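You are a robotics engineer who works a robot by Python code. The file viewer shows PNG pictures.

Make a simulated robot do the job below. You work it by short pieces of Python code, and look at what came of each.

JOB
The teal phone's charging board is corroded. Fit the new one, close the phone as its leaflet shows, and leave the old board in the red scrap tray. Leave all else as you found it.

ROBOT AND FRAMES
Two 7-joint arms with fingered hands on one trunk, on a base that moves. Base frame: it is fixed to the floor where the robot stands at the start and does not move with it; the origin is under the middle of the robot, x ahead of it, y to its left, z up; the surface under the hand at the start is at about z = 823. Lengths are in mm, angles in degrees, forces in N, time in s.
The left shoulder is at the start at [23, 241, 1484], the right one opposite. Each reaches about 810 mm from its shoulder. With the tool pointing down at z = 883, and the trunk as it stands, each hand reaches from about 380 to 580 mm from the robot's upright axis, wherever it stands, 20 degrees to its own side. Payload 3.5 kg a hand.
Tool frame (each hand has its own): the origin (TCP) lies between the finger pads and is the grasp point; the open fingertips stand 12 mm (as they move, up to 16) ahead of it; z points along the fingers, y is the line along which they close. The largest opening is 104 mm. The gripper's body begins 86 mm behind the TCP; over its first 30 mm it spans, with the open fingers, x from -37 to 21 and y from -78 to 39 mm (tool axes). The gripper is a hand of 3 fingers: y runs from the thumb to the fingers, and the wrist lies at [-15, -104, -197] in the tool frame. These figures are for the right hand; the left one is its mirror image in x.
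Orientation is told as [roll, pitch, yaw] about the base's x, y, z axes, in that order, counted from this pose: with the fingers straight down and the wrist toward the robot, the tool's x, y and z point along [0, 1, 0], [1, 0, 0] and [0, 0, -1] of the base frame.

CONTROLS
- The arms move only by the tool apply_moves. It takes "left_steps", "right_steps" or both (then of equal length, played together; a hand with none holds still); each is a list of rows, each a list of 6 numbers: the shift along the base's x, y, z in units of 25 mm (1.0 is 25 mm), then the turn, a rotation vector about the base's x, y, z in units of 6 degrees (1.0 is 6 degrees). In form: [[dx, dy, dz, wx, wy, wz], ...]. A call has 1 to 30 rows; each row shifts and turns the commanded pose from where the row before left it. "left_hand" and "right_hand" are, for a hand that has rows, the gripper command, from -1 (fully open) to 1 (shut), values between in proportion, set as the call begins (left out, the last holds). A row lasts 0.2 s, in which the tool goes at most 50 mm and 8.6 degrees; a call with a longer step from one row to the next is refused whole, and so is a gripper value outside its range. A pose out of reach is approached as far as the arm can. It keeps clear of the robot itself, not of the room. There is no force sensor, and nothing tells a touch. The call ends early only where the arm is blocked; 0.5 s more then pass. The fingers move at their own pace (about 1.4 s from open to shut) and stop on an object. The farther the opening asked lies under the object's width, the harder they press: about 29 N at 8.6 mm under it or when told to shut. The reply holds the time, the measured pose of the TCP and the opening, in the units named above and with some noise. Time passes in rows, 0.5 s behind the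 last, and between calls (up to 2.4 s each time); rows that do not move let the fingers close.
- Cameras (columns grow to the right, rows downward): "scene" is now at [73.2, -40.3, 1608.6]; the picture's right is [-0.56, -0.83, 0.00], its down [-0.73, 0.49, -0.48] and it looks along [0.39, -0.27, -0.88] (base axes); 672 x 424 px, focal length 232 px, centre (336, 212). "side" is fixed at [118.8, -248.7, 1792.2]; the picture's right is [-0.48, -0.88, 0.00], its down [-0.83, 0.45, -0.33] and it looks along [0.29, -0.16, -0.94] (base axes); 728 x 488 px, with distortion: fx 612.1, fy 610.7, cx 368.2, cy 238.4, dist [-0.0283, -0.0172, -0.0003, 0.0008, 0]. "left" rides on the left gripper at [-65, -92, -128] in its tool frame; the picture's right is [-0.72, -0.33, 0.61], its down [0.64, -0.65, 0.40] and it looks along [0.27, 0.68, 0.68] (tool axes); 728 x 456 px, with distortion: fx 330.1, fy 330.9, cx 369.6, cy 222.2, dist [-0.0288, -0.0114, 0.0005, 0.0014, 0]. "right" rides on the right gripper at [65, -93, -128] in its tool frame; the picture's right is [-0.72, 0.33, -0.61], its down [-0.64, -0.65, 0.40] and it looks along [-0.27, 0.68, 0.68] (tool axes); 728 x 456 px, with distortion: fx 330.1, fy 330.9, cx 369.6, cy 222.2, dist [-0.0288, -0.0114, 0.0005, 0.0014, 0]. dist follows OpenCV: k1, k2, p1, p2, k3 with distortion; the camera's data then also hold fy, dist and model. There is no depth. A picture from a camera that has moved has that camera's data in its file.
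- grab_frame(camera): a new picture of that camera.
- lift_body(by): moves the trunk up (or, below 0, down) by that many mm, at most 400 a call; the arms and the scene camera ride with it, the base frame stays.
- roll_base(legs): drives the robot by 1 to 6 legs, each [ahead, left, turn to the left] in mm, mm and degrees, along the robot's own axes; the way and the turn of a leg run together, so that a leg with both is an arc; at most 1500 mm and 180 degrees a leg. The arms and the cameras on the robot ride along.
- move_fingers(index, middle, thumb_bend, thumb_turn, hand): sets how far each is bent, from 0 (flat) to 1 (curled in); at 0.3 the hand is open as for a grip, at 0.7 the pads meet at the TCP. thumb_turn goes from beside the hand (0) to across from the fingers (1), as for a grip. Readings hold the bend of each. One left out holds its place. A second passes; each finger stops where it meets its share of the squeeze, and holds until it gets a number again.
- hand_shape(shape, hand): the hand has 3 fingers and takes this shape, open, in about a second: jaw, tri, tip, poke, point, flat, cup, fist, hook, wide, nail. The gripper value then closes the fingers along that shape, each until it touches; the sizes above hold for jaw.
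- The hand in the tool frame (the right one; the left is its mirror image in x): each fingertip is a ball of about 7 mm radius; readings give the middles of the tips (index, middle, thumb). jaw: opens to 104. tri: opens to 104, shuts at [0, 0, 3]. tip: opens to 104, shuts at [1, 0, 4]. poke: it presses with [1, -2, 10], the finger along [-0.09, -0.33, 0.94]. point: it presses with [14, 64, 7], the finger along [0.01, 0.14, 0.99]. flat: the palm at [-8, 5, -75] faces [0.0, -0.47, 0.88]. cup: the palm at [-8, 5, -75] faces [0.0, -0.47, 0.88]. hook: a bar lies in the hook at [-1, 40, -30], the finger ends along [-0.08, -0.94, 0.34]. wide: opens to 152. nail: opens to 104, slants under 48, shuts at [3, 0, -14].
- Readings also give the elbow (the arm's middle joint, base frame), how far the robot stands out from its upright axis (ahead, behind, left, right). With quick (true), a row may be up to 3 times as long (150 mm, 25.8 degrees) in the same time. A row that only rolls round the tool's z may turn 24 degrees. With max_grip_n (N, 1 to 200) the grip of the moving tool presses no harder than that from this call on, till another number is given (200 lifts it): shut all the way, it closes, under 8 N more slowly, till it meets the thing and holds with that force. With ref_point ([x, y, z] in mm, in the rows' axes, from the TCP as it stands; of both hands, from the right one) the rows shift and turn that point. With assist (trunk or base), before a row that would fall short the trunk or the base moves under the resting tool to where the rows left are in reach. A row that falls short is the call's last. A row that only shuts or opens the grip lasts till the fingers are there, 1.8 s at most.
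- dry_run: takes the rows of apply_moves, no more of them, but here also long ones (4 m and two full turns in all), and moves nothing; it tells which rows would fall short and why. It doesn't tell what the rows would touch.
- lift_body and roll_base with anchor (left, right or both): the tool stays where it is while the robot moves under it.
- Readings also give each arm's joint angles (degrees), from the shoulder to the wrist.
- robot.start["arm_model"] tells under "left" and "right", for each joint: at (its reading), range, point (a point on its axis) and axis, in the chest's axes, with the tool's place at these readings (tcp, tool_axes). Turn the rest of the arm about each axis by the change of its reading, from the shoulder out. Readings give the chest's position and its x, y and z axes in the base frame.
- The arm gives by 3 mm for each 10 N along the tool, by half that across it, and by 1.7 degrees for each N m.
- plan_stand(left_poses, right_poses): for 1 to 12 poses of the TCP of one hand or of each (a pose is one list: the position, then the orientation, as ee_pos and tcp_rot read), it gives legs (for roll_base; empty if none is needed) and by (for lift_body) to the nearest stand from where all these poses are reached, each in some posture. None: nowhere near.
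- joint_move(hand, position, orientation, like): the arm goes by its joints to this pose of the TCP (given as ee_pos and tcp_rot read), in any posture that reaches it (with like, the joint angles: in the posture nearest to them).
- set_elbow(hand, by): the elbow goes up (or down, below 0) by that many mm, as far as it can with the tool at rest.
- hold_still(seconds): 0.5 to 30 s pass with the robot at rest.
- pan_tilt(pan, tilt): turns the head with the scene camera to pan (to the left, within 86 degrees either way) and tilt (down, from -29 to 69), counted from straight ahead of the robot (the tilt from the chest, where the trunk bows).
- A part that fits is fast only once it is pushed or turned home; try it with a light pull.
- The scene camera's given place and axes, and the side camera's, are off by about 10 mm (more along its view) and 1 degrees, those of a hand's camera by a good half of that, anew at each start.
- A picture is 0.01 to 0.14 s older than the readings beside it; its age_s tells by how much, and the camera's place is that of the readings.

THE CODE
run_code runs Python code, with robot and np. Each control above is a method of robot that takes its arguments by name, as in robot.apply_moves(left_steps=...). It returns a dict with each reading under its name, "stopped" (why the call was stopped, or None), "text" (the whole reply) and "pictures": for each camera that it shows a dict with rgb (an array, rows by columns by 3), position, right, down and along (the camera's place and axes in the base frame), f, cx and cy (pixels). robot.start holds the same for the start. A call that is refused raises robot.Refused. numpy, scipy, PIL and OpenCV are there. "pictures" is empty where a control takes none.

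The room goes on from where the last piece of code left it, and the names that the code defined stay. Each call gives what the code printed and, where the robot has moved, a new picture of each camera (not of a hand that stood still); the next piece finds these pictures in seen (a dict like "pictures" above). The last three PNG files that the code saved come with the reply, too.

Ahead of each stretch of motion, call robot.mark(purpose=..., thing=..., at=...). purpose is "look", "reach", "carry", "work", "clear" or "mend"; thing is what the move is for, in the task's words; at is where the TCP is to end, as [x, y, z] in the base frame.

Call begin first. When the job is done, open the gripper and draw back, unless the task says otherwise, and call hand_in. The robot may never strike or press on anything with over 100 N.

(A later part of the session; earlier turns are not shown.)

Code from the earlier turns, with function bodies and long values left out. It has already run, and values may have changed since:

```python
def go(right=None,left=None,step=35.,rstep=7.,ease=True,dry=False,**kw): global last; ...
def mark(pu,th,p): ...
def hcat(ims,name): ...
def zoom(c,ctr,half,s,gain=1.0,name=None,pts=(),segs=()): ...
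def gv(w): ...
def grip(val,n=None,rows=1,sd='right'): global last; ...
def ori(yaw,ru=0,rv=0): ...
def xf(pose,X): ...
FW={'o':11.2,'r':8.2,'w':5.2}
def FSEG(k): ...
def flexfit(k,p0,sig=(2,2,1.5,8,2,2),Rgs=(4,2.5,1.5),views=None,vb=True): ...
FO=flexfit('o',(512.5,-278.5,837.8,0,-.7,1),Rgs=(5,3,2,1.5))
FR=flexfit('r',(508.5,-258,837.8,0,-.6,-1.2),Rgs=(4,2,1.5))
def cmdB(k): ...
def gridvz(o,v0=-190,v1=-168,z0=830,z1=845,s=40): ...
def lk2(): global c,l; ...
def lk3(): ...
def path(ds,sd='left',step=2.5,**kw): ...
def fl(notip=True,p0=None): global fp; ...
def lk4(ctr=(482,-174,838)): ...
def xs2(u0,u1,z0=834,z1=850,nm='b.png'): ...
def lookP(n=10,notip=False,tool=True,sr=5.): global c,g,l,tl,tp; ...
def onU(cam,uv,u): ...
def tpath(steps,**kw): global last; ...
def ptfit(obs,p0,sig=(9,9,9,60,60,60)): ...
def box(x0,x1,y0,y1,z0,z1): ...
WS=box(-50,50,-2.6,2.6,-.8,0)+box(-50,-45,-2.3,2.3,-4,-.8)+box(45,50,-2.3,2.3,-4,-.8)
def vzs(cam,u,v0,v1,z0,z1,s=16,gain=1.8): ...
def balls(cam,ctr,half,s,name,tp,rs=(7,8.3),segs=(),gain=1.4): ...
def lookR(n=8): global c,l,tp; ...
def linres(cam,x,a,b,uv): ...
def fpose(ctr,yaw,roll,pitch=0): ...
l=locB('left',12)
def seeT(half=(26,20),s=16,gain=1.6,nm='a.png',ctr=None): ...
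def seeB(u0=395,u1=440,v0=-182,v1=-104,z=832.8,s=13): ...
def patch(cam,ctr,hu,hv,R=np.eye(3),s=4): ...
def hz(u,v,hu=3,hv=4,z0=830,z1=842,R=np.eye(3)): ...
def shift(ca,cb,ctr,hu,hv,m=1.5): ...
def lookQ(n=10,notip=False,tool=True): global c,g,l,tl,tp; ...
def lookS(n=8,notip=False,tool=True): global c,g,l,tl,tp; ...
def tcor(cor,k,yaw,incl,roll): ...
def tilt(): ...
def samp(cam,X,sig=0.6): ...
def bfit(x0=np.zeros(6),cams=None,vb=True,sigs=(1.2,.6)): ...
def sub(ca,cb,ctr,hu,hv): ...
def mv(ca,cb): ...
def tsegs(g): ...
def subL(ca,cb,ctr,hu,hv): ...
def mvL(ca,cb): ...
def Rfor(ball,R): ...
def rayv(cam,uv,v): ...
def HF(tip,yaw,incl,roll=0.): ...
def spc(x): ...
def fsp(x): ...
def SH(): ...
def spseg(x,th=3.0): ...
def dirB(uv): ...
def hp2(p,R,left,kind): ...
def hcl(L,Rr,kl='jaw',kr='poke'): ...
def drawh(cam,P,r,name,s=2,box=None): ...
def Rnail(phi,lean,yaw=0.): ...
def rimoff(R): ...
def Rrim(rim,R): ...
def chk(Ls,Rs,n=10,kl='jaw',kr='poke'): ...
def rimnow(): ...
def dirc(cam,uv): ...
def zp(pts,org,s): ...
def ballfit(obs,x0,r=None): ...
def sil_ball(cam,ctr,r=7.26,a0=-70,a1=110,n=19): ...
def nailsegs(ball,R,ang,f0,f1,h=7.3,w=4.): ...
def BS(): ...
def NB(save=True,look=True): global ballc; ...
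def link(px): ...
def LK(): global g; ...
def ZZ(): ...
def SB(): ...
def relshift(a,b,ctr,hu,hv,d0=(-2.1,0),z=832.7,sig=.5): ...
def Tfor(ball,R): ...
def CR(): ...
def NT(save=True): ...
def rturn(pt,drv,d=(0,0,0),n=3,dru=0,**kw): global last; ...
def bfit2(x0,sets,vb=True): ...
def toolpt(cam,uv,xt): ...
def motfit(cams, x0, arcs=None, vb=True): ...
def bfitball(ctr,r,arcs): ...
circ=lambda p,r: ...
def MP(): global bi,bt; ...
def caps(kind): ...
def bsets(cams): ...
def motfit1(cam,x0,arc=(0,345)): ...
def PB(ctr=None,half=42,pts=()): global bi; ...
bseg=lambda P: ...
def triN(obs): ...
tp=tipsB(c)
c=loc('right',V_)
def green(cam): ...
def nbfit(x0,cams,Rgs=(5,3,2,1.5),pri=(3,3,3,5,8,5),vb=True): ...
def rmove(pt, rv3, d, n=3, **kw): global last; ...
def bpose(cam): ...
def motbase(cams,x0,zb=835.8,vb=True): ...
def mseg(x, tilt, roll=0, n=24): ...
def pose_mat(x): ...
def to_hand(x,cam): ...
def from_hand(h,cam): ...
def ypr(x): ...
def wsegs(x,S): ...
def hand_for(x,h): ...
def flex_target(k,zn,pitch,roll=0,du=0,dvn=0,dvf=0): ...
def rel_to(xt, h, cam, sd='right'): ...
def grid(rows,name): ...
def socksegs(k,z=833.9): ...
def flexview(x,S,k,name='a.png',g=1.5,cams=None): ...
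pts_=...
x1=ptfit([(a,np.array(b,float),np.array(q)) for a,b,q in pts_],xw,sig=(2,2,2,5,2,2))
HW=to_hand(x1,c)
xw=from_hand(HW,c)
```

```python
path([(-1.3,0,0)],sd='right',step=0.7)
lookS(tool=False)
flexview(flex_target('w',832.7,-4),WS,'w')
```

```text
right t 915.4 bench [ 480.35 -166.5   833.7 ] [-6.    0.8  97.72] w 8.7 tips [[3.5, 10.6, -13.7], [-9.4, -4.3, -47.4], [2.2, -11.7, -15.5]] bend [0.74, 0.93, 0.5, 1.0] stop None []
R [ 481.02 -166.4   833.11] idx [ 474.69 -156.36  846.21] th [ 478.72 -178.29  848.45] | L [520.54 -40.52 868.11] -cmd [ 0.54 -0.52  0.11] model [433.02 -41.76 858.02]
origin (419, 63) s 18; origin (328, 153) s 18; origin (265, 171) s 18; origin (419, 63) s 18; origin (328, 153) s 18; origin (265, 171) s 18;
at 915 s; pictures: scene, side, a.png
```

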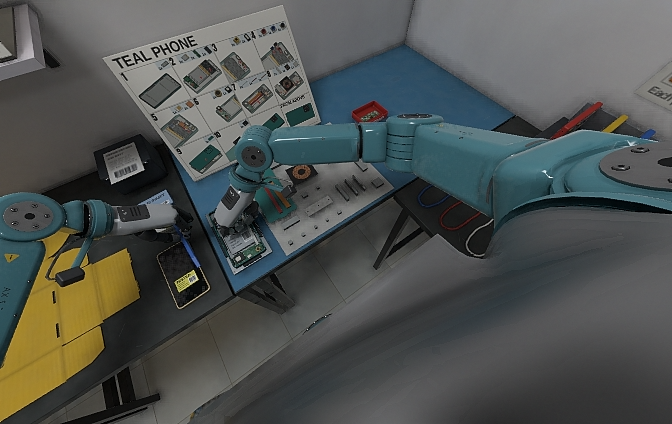

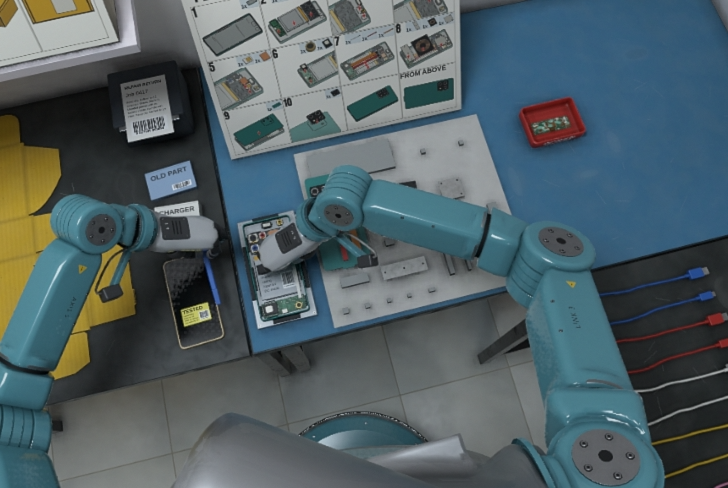

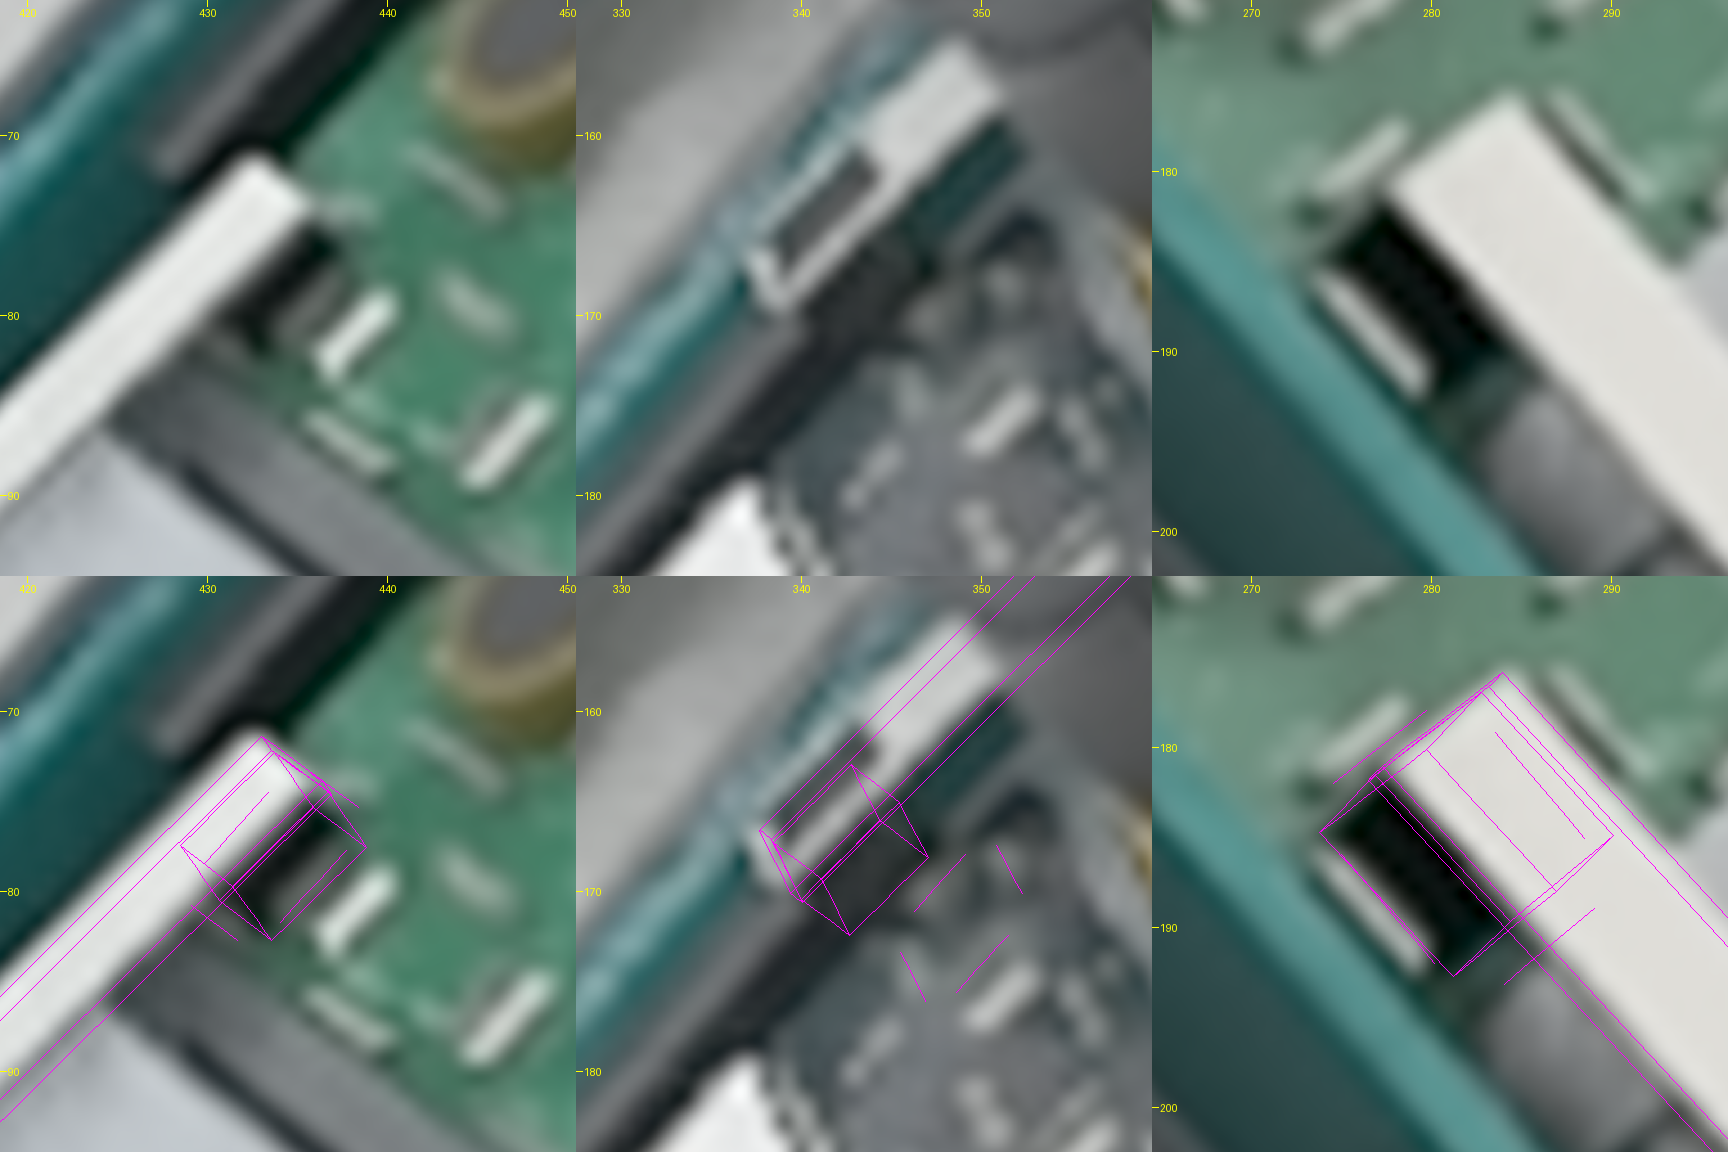

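```python
path([(-5,0.3,0)],sd='right',step=1.0)
lookS(tool=False)
flexview(flex_target('w',832.7,0),WS,'w')
```

```text
right t 917.0 bench [ 476.8  -165.99  832.  ] [-5.8   0.7  97.72] w 8.6 tips [[3.5, 10.6, -13.7], [-9.4, -4.3, -47.4], [2.9, -11.7, -16.0]] bend [0.74, 0.93, 0.5, 1.0] stop None []
R [ 475.88 -165.78  832.24] idx [ 469.58 -155.75  845.36] th [ 472.87 -177.78  848.  ] | L [520.59 -40.48 868.04] -cmd [ 0.59 -0.48  0.04] model [433.07 -41.71 857.97]
origin (419, 63) s 18; origin (334, 156) s 18; origin (272, 179) s 18; origin (419, 63) s 18; origin (334, 156) s 18; origin (272, 179) s 18;
at 917 s; pictures: scene, right, side, a.png
```

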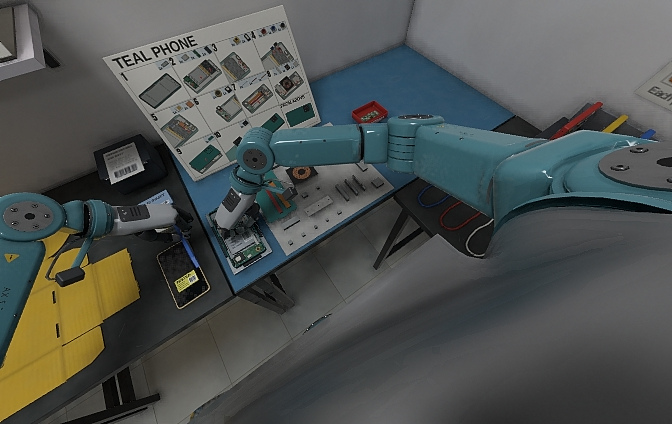

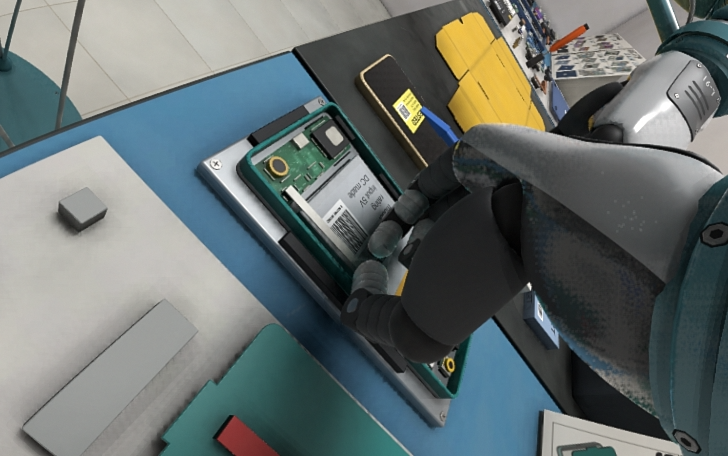

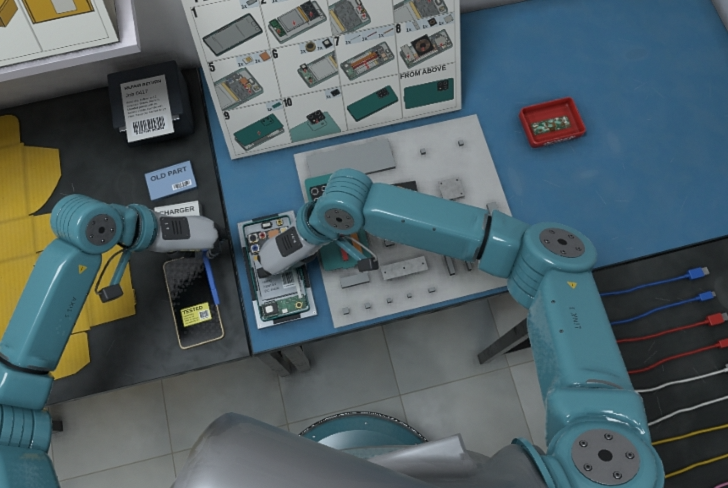

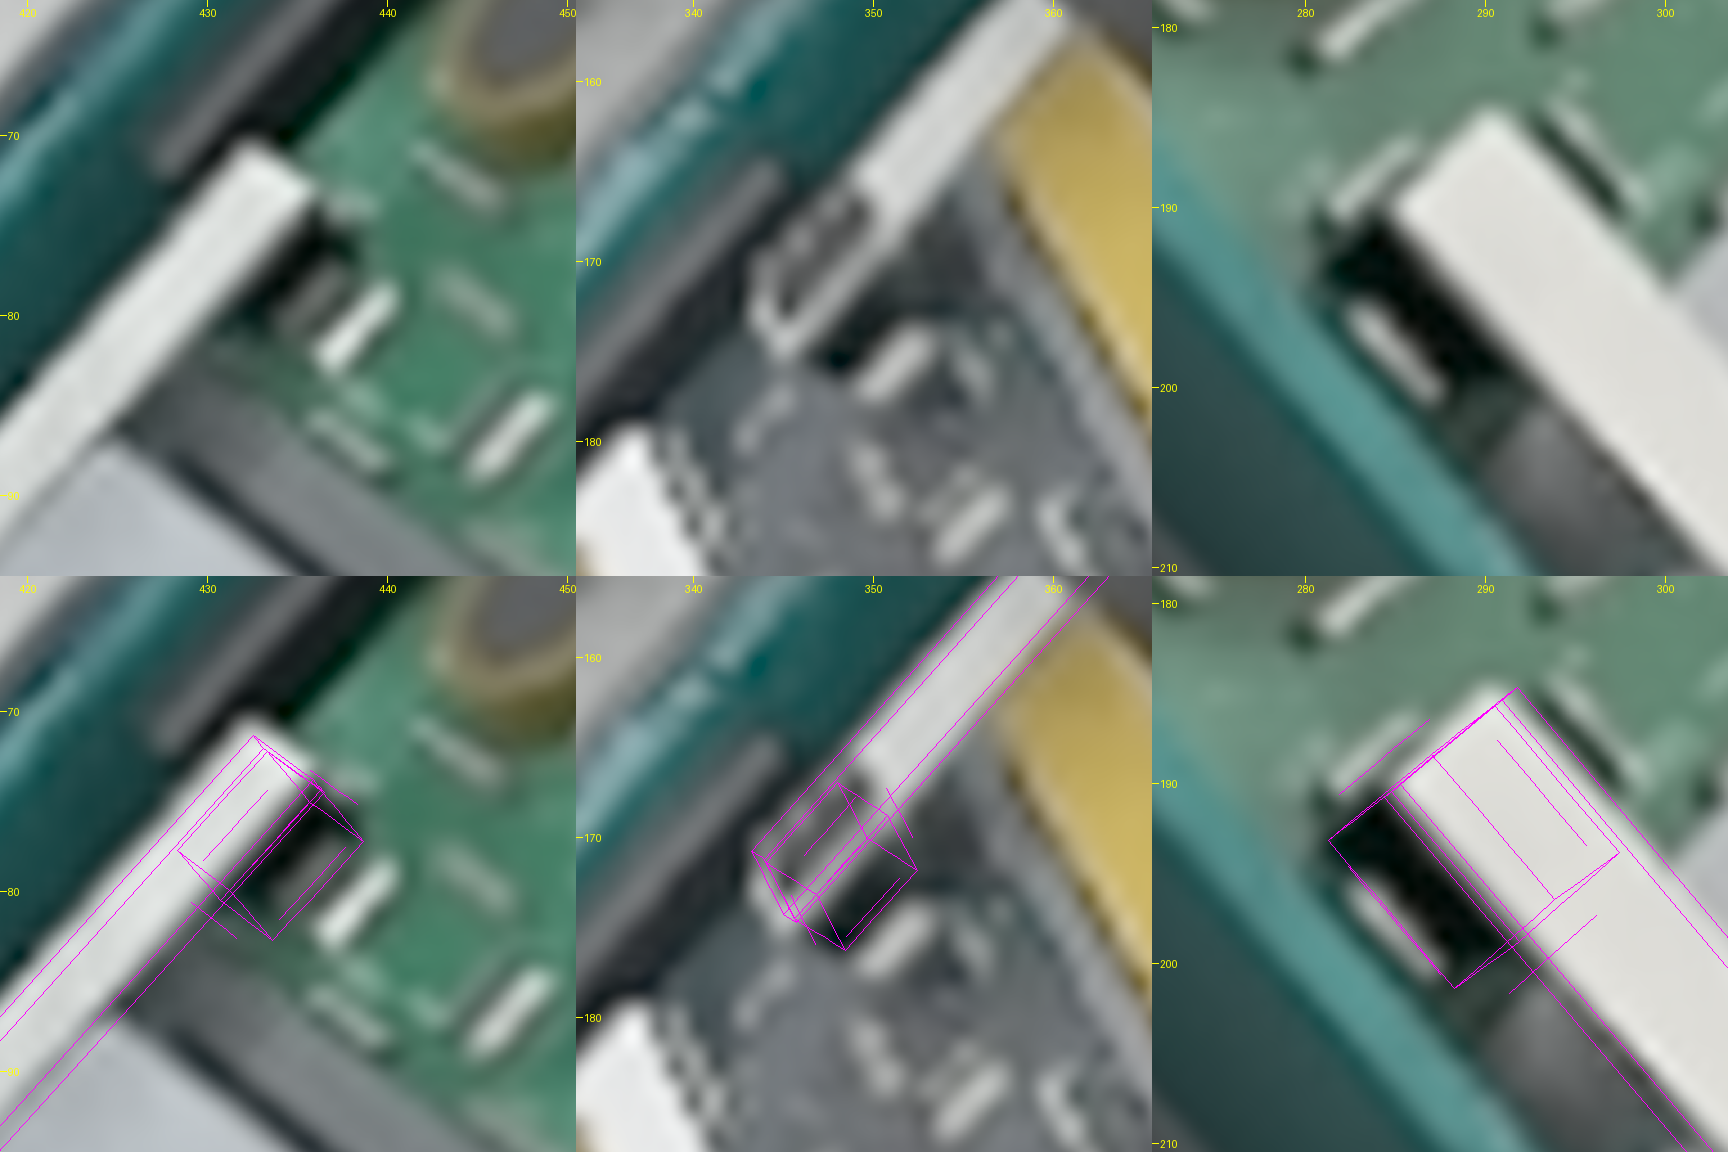

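```python
mark('reach','orange flex cable',[495,-279,836])
p0,R0_=cmdB('right')
go(right=[(p0+[0,0,12],R0_),([497,-255,852],ori(100.6)),([496,-279.2,846],ori(100.6))],step=14,right_hand=gv(11),max_grip_n=20)
lookS(tool=False)
FO=flexfit('o',FO); FR=flexfit('r',FR); print(ypr(FO),ypr(FR))
hcat([zoom(c,[490,-272,838],(90,90),5,gain=1.3,pts=[tp[0],tp[2]],segs=wsegs(FO,FSEG('o'))+wsegs(FR,FSEG('r'))),zoom(l,[500,-272,838],(60,60),7.5,gain=1.3,pts=[tp[0],tp[2]],segs=wsegs(FO,FSEG('o'))+wsegs(FR,FSEG('r')))],'a.png')
xs=flex_target('w',832.7,0); a_,b_=xf(xs,[(-47.4,0,-4),(47.4,0,-4)])
flexview(xs,WS,'w',name='b.png',cams=[(l,a_),(l,b_),(c,a_)])
```

```text
right t 919.5 bench [ 495.2  -275.84  847.7 ] [ -0.2    0.   100.12] w 12.0 tips [[2.8, 13.3, -13.8], [-9.4, -4.3, -47.4], [2.6, -13.5, -15.2]] bend [0.74, 0.93, 0.5, 1.0] stop None []
R [ 496.07 -276.56  848.36] idx [ 490.96 -263.96  862.15] th [ 495.84 -290.31  863.55] | L [520.61 -40.56 868.04] -cmd [ 0.61 -0.56  0.04] model [433.09 -41.79 857.97]
pose [ 513.78 -279.34  838.83   -0.42   -0.37    2.23] n [33, 73] med 0.13 sd [0.1  0.07 0.05 0.44 0.09 0.12]
pose [ 510.95 -258.63  838.87   -2.2    -0.49   -1.42] n [34, 72] med 0.08 sd [0.1  0.09 0.05 0.51 0.1  0.17]
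[ 2.23 -0.36 -0.43] [-1.41 -0.52 -2.19]
origin (259, 174) s 5; origin (267, 45) s 7.5; origin (419, 63) s 18; origin (334, 157) s 18; origin (332, 102) s 18; origin (419, 63) s 18; origin (334, 157) s 18; origin (332, 102) s 18;
at 920 s; pictures: scene, right, side, a.png, b.png
```

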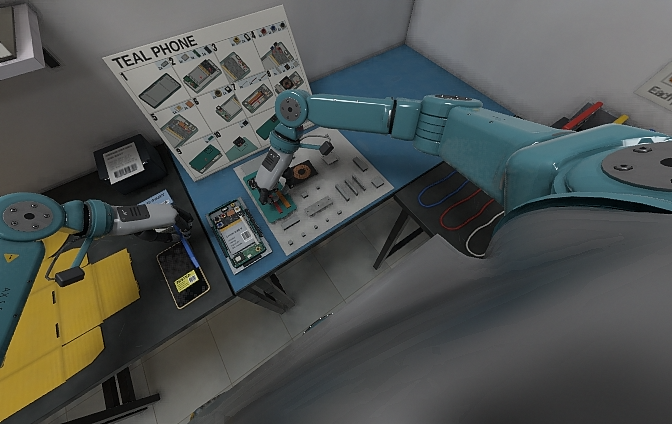

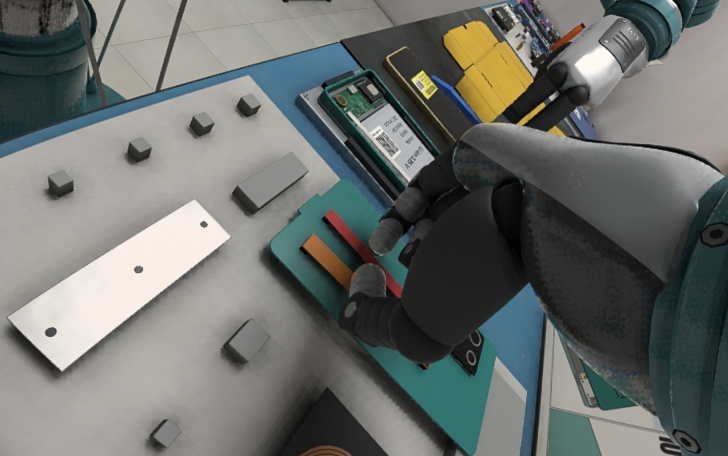

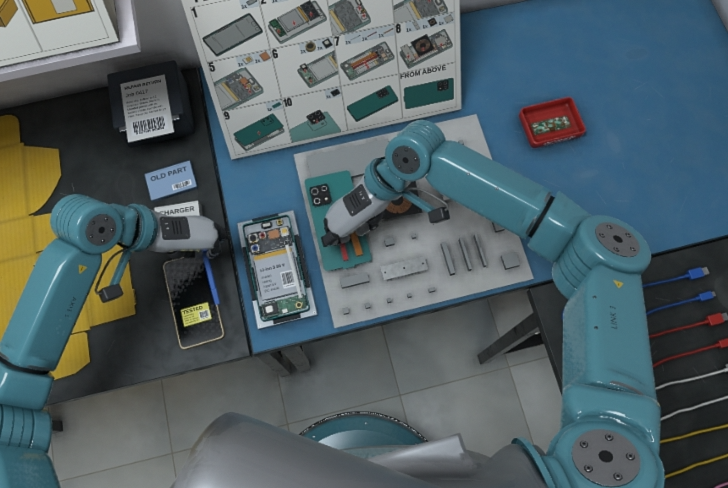

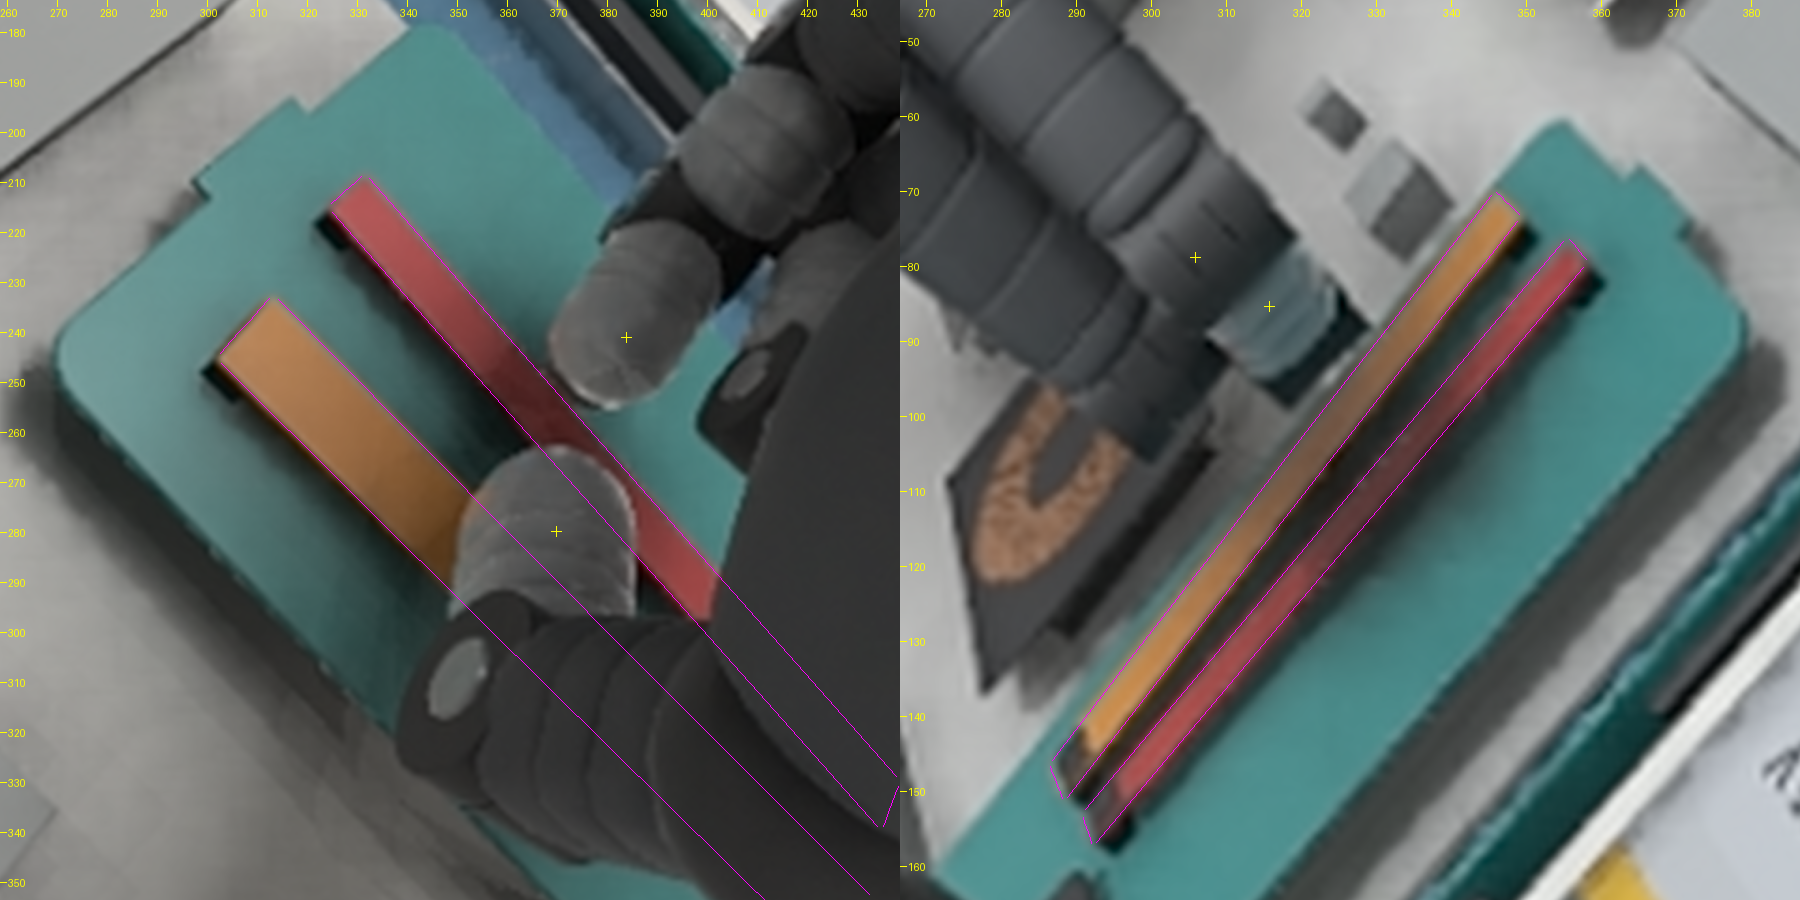

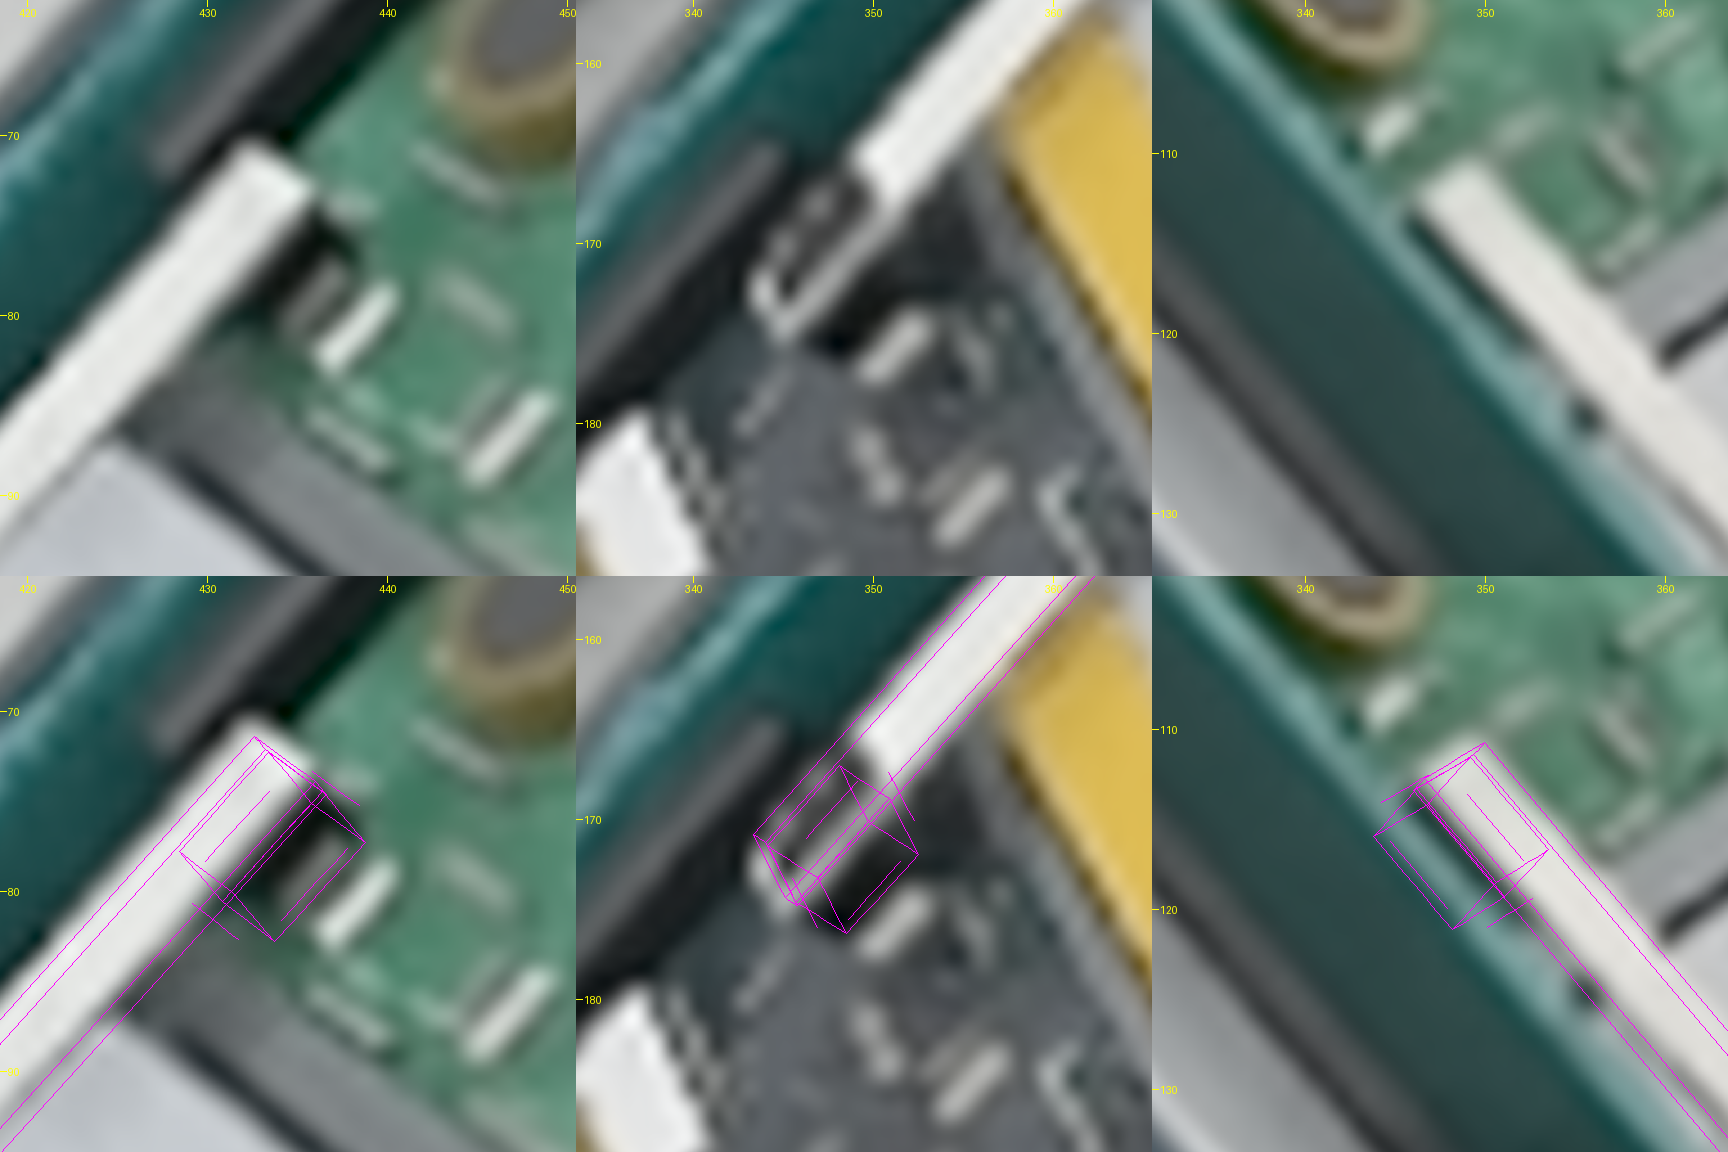

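```python
path([(0,-3.9,-8),(0,0,-6)],sd='right',step=5)
lookS(tool=False)
hcat([zoom(c,[490,-275,838],(50,50),9,gain=1.5,pts=[tp[0],tp[2]]),zoom(l,[492,-272,838],(36,36),12.5,gain=1.6,pts=[tp[0],tp[2]])],'a.png')
```

```text
right t 920.4 bench [ 496.31 -280.41  831.7 ] [ -0.1    0.   100.12] w 12.0 tips [[2.8, 13.3, -13.8], [-9.4, -4.3, -47.4], [2.6, -13.5, -15.2]] bend [0.74, 0.93, 0.5, 1.0] stop None []
R [ 496.51 -280.1   833.3 ] idx [ 491.4 -267.5  847.1] th [ 496.31 -293.85  848.5 ] | L [520.63 -40.5  868.05] -cmd [ 0.63 -0.5   0.05] model [433.11 -41.74 857.99]
origin (315, 204) s 9; origin (296, 62) s 12.5;
at 920 s; pictures: scene, right, side, a.png
```

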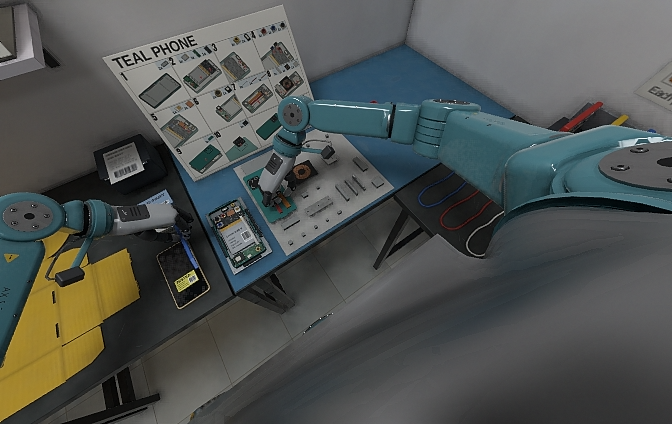

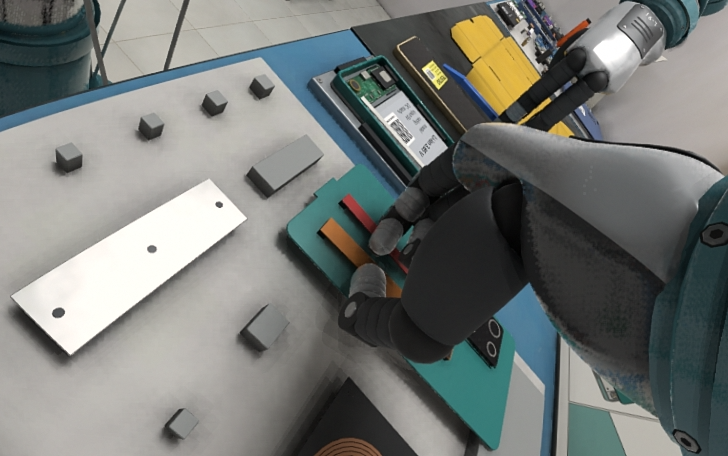

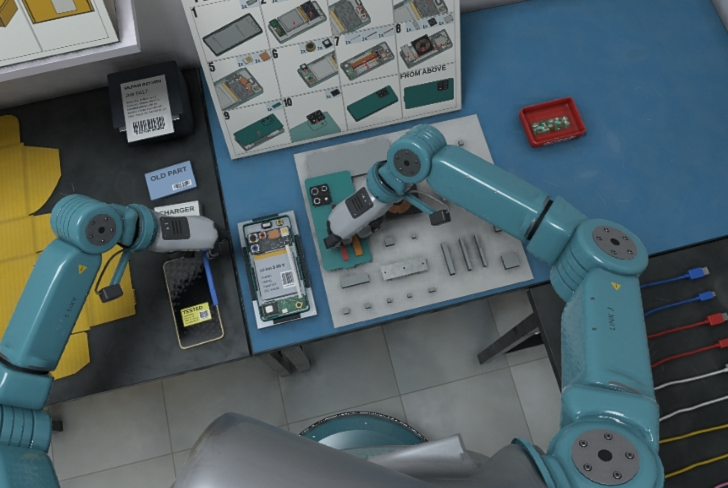

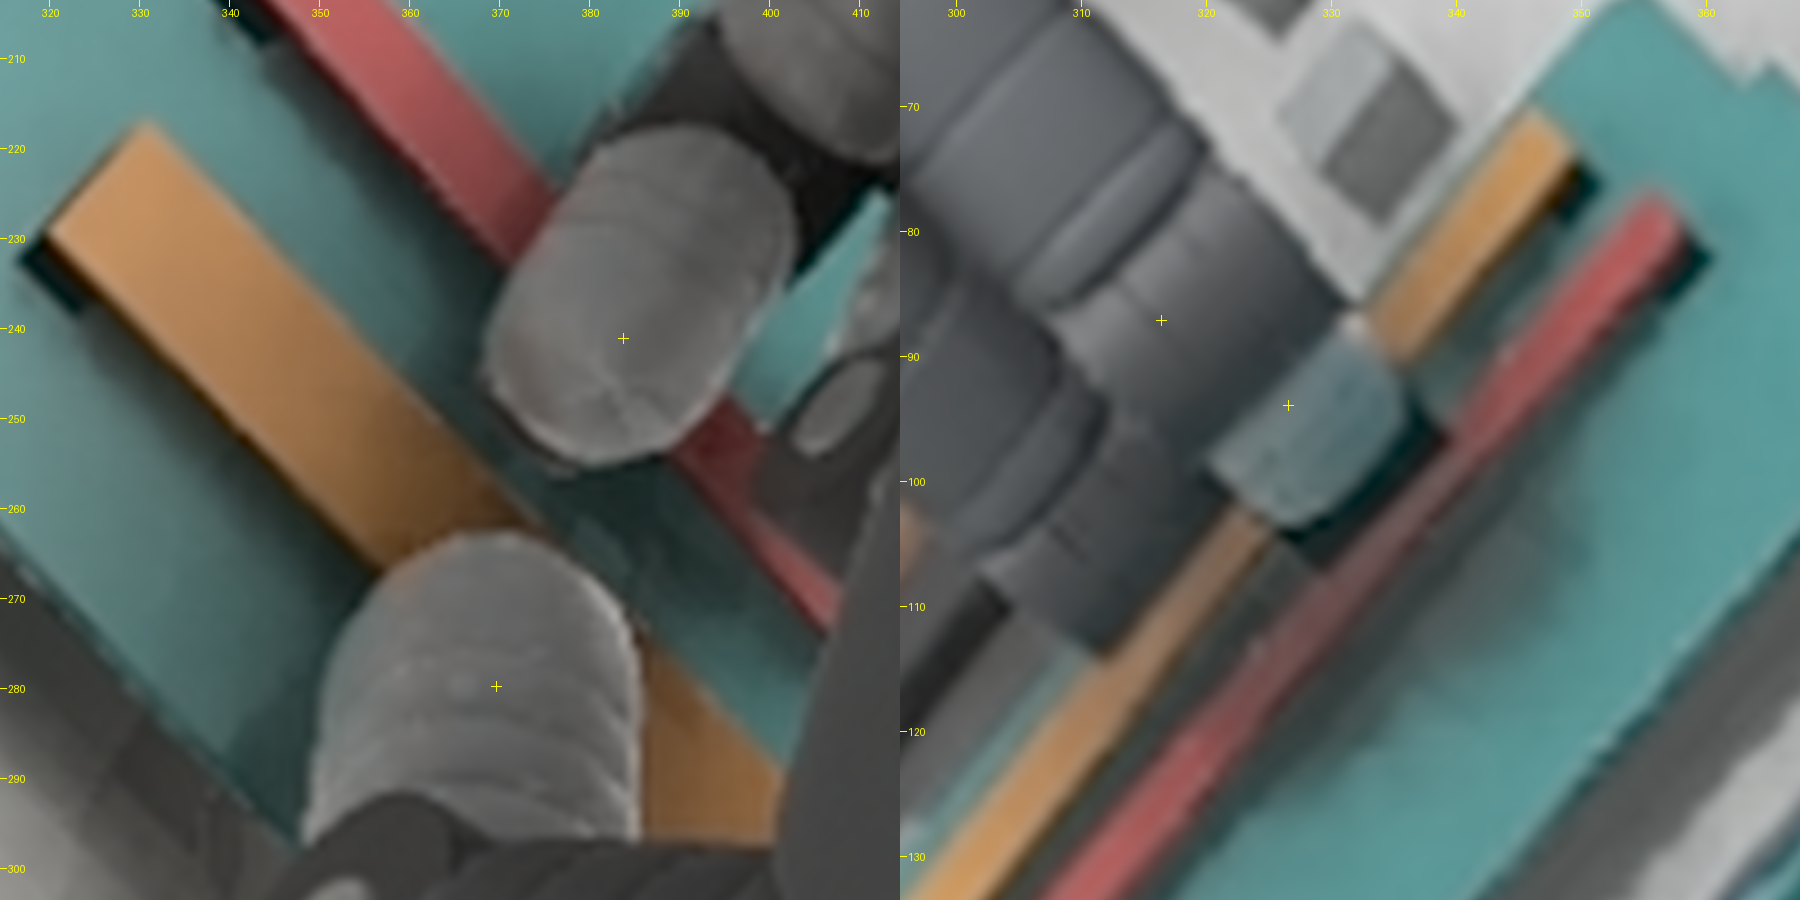

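```python
path([(0,-0.6,-2.3)],sd='right',step=1.2)
grip(1,3,rows=5)
lookS(tool=False)
hcat([zoom(c,[490,-275,838],(50,50),9,gain=1.5,pts=[tp[0],tp[2]]),zoom(l,[505,-272,838],(50,50),9,gain=1.6,pts=[tp[0],tp[2]])],'a.png')
```

```text
right t 921.0 bench [ 497.4  -280.22  830.6 ] [ -0.1    0.   100.02] w 12.0 tips [[2.8, 13.3, -13.8], [-9.4, -4.3, -47.4], [2.6, -13.5, -15.2]] bend [0.74, 0.93, 0.5, 1.0] stop None []
right t 922.8 bench [ 497.32 -279.93  830.2 ] [ -0.1    0.   100.12] w 4.6 tips [[4.6, 8.0, -13.3], [-9.0, -4.4, -53.3], [3.1, -12.2, -15.4]] bend [0.75, 0.97, 0.5, 1.0] stop None []
R [ 496.93 -281.42  830.33] idx [ 490.99 -274.34  843.62] th [ 496.02 -293.95  845.74] | L [520.64 -40.49 868.12] -cmd [ 0.64 -0.49  0.12] model [433.12 -41.72 858.05]
origin (319, 200) s 9; origin (274, 58) s 9;
at 923 s; pictures: scene, right, side, a.png
```

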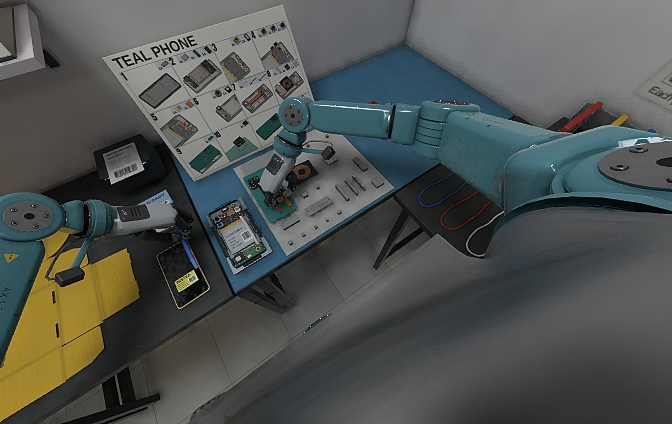

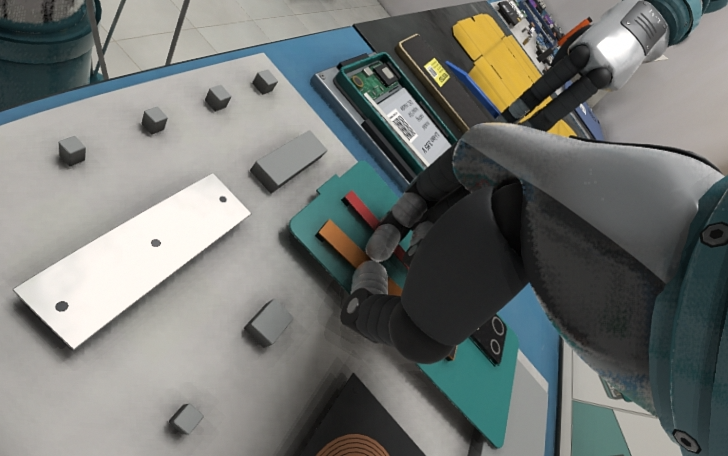

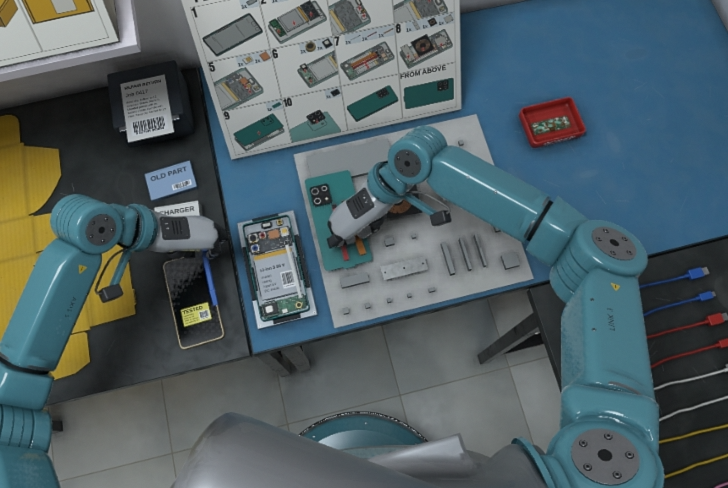

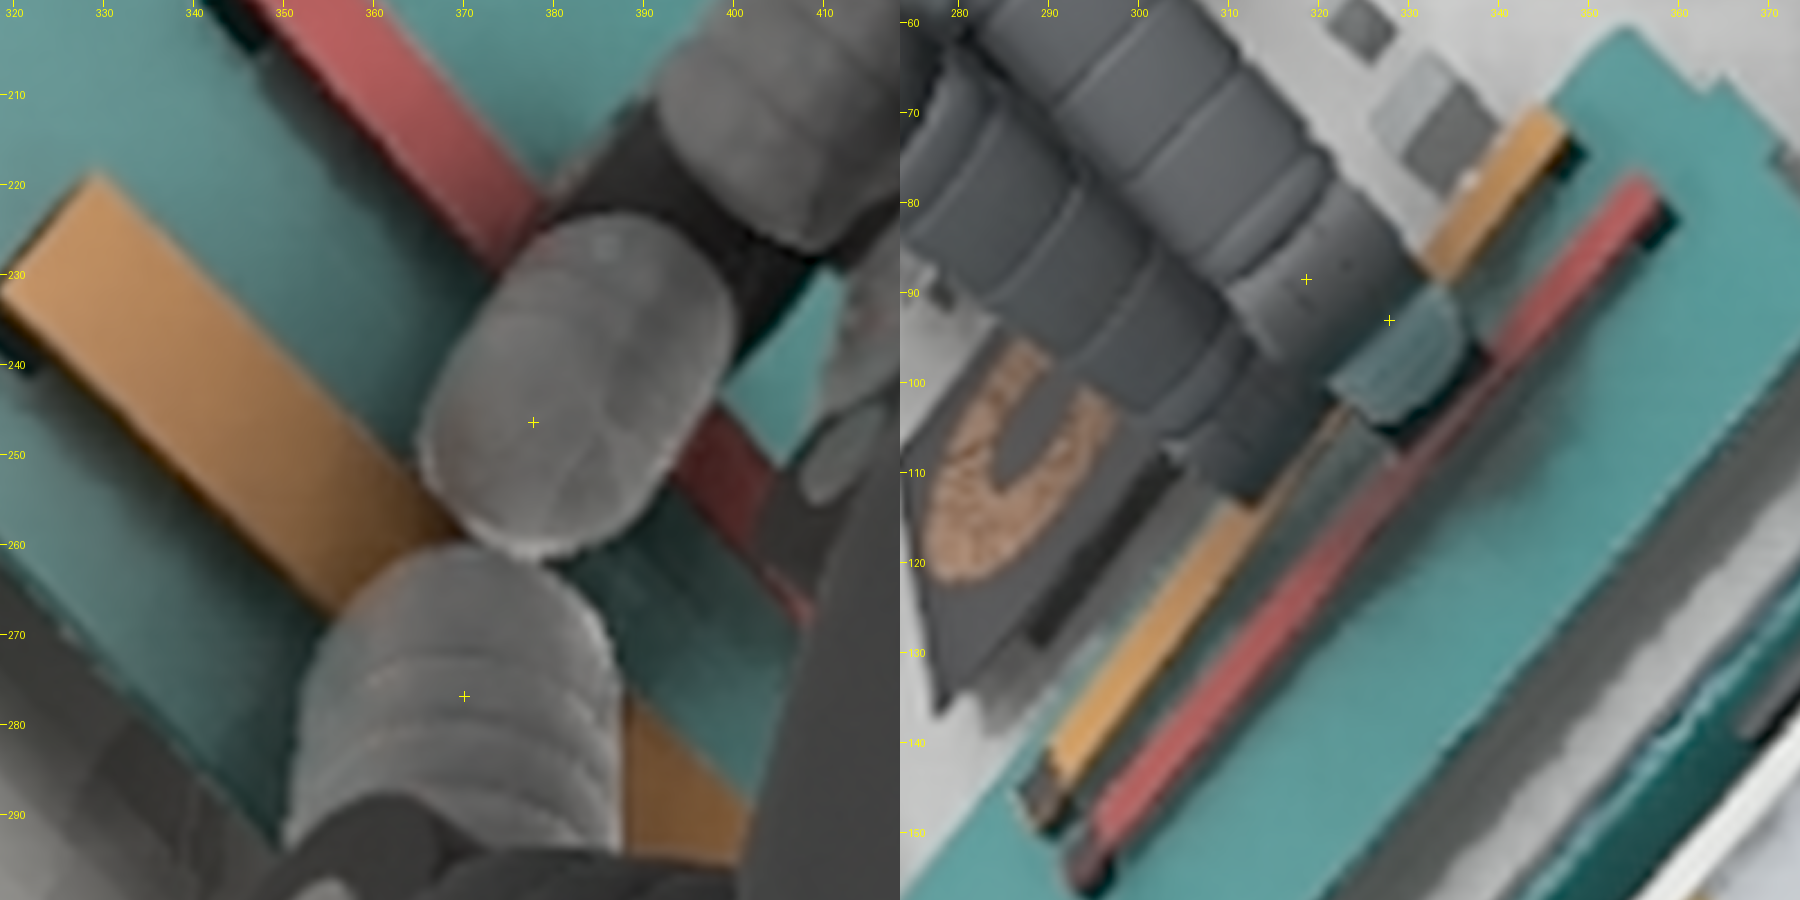

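```python
FO=flexfit('o',FO+[0,-3,0,0,0,0]); HO=to_hand(FO,c)
mark('carry','orange flex cable',[450,-143,832])
p0,R0_=cmdB('right')
R1=ori(98.3); p1=np.array([467.4,-147.5,851])-R1@HO[0]
chk([cmdB('left')]*2,[(p0,R0_),(p1,R1)],4,kr='tip')
go(right=[(p0+[0,0,14],R0_)],step=6)
go(right=[(np.array([470,-205,850.]),R1),(p1,R1)],step=22)
lookS(tool=False)
def FS(k):
    w=FW[k]/2; return box(-50,50,-w,w,-.8,0)+box(-50,-45,-w+.3,w-.3,-4,-.8)+box(45,50,-w+.3,w-.3,-4,-.8)
xo=from_hand(HO,c); print(xo.round(2),ypr(xo))
xo=flexfit('o',xo,sig=(2,2,2,8,3,3)); print(ypr(xo),xf(xo,[(-47.4,0,-4),(47.4,0,-4)]).round(2))
hcat([zoom(l,xo[:3],(80,80),5.5,gain=1.4,segs=wsegs(xo,FS('o'))),zoom(c,xo[:3]-[20,0,0],(80,80),5.5,gain=1.4,segs=wsegs(xo,FS('o')))],'a.png')
```

```text
pose [ 514.21 -282.37  837.48   16.18    0.81    3.05] n [25, 57] med 0.28 sd [0.09 0.08 0.06 0.69 0.11 0.12]
[(163, 818, 856), (119, 822, 856), (77, 827, 856), (40, 832, 856)]
right t 924.1 bench [ 496.47 -281.4   842.5 ] [ -0.1    0.   100.12] w 0.0 tips [[4.0, 4.7, -12.7], [-8.0, -4.3, -46.7], [3.4, -7.3, -15.1]] bend [0.76, 0.93, 0.52, 1.0] stop None []
right t 926.1 bench [ 449.09 -144.15  843.8 ] [-0.1   0.2  98.22] w 0.0 tips [[3.6, 4.4, -13.4], [-8.4, -4.3, -52.4], [2.1, -7.4, -15.2]] bend [0.76, 0.97, 0.5, 1.0] stop None []
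R [ 448.31 -143.39  843.99] idx [ 444.1  -139.5   857.37] th [ 447.24 -150.97  859.21] | L [520.66 -40.41 868.19] -cmd [ 0.66 -0.41  0.19] model [433.14 -41.6  858.12]
[ 465.53 -144.96  851.18   16.07    0.42    1.01] [ 1.05  0.28 16.08]
pose [ 468.18 -144.9   852.42   21.76    0.6     2.25] n [21, 54] med 0.32 sd [0.09 0.07 0.06 0.54 0.08 0.11]
[ 2.3   0.17 21.76] [[ 420.75 -145.33  848.84]
 [ 515.47 -141.52  848.57]]
origin (306, 51) s 5.5; origin (292, 188) s 5.5;
at 926 s; pictures: scene, right, side, a.png
```

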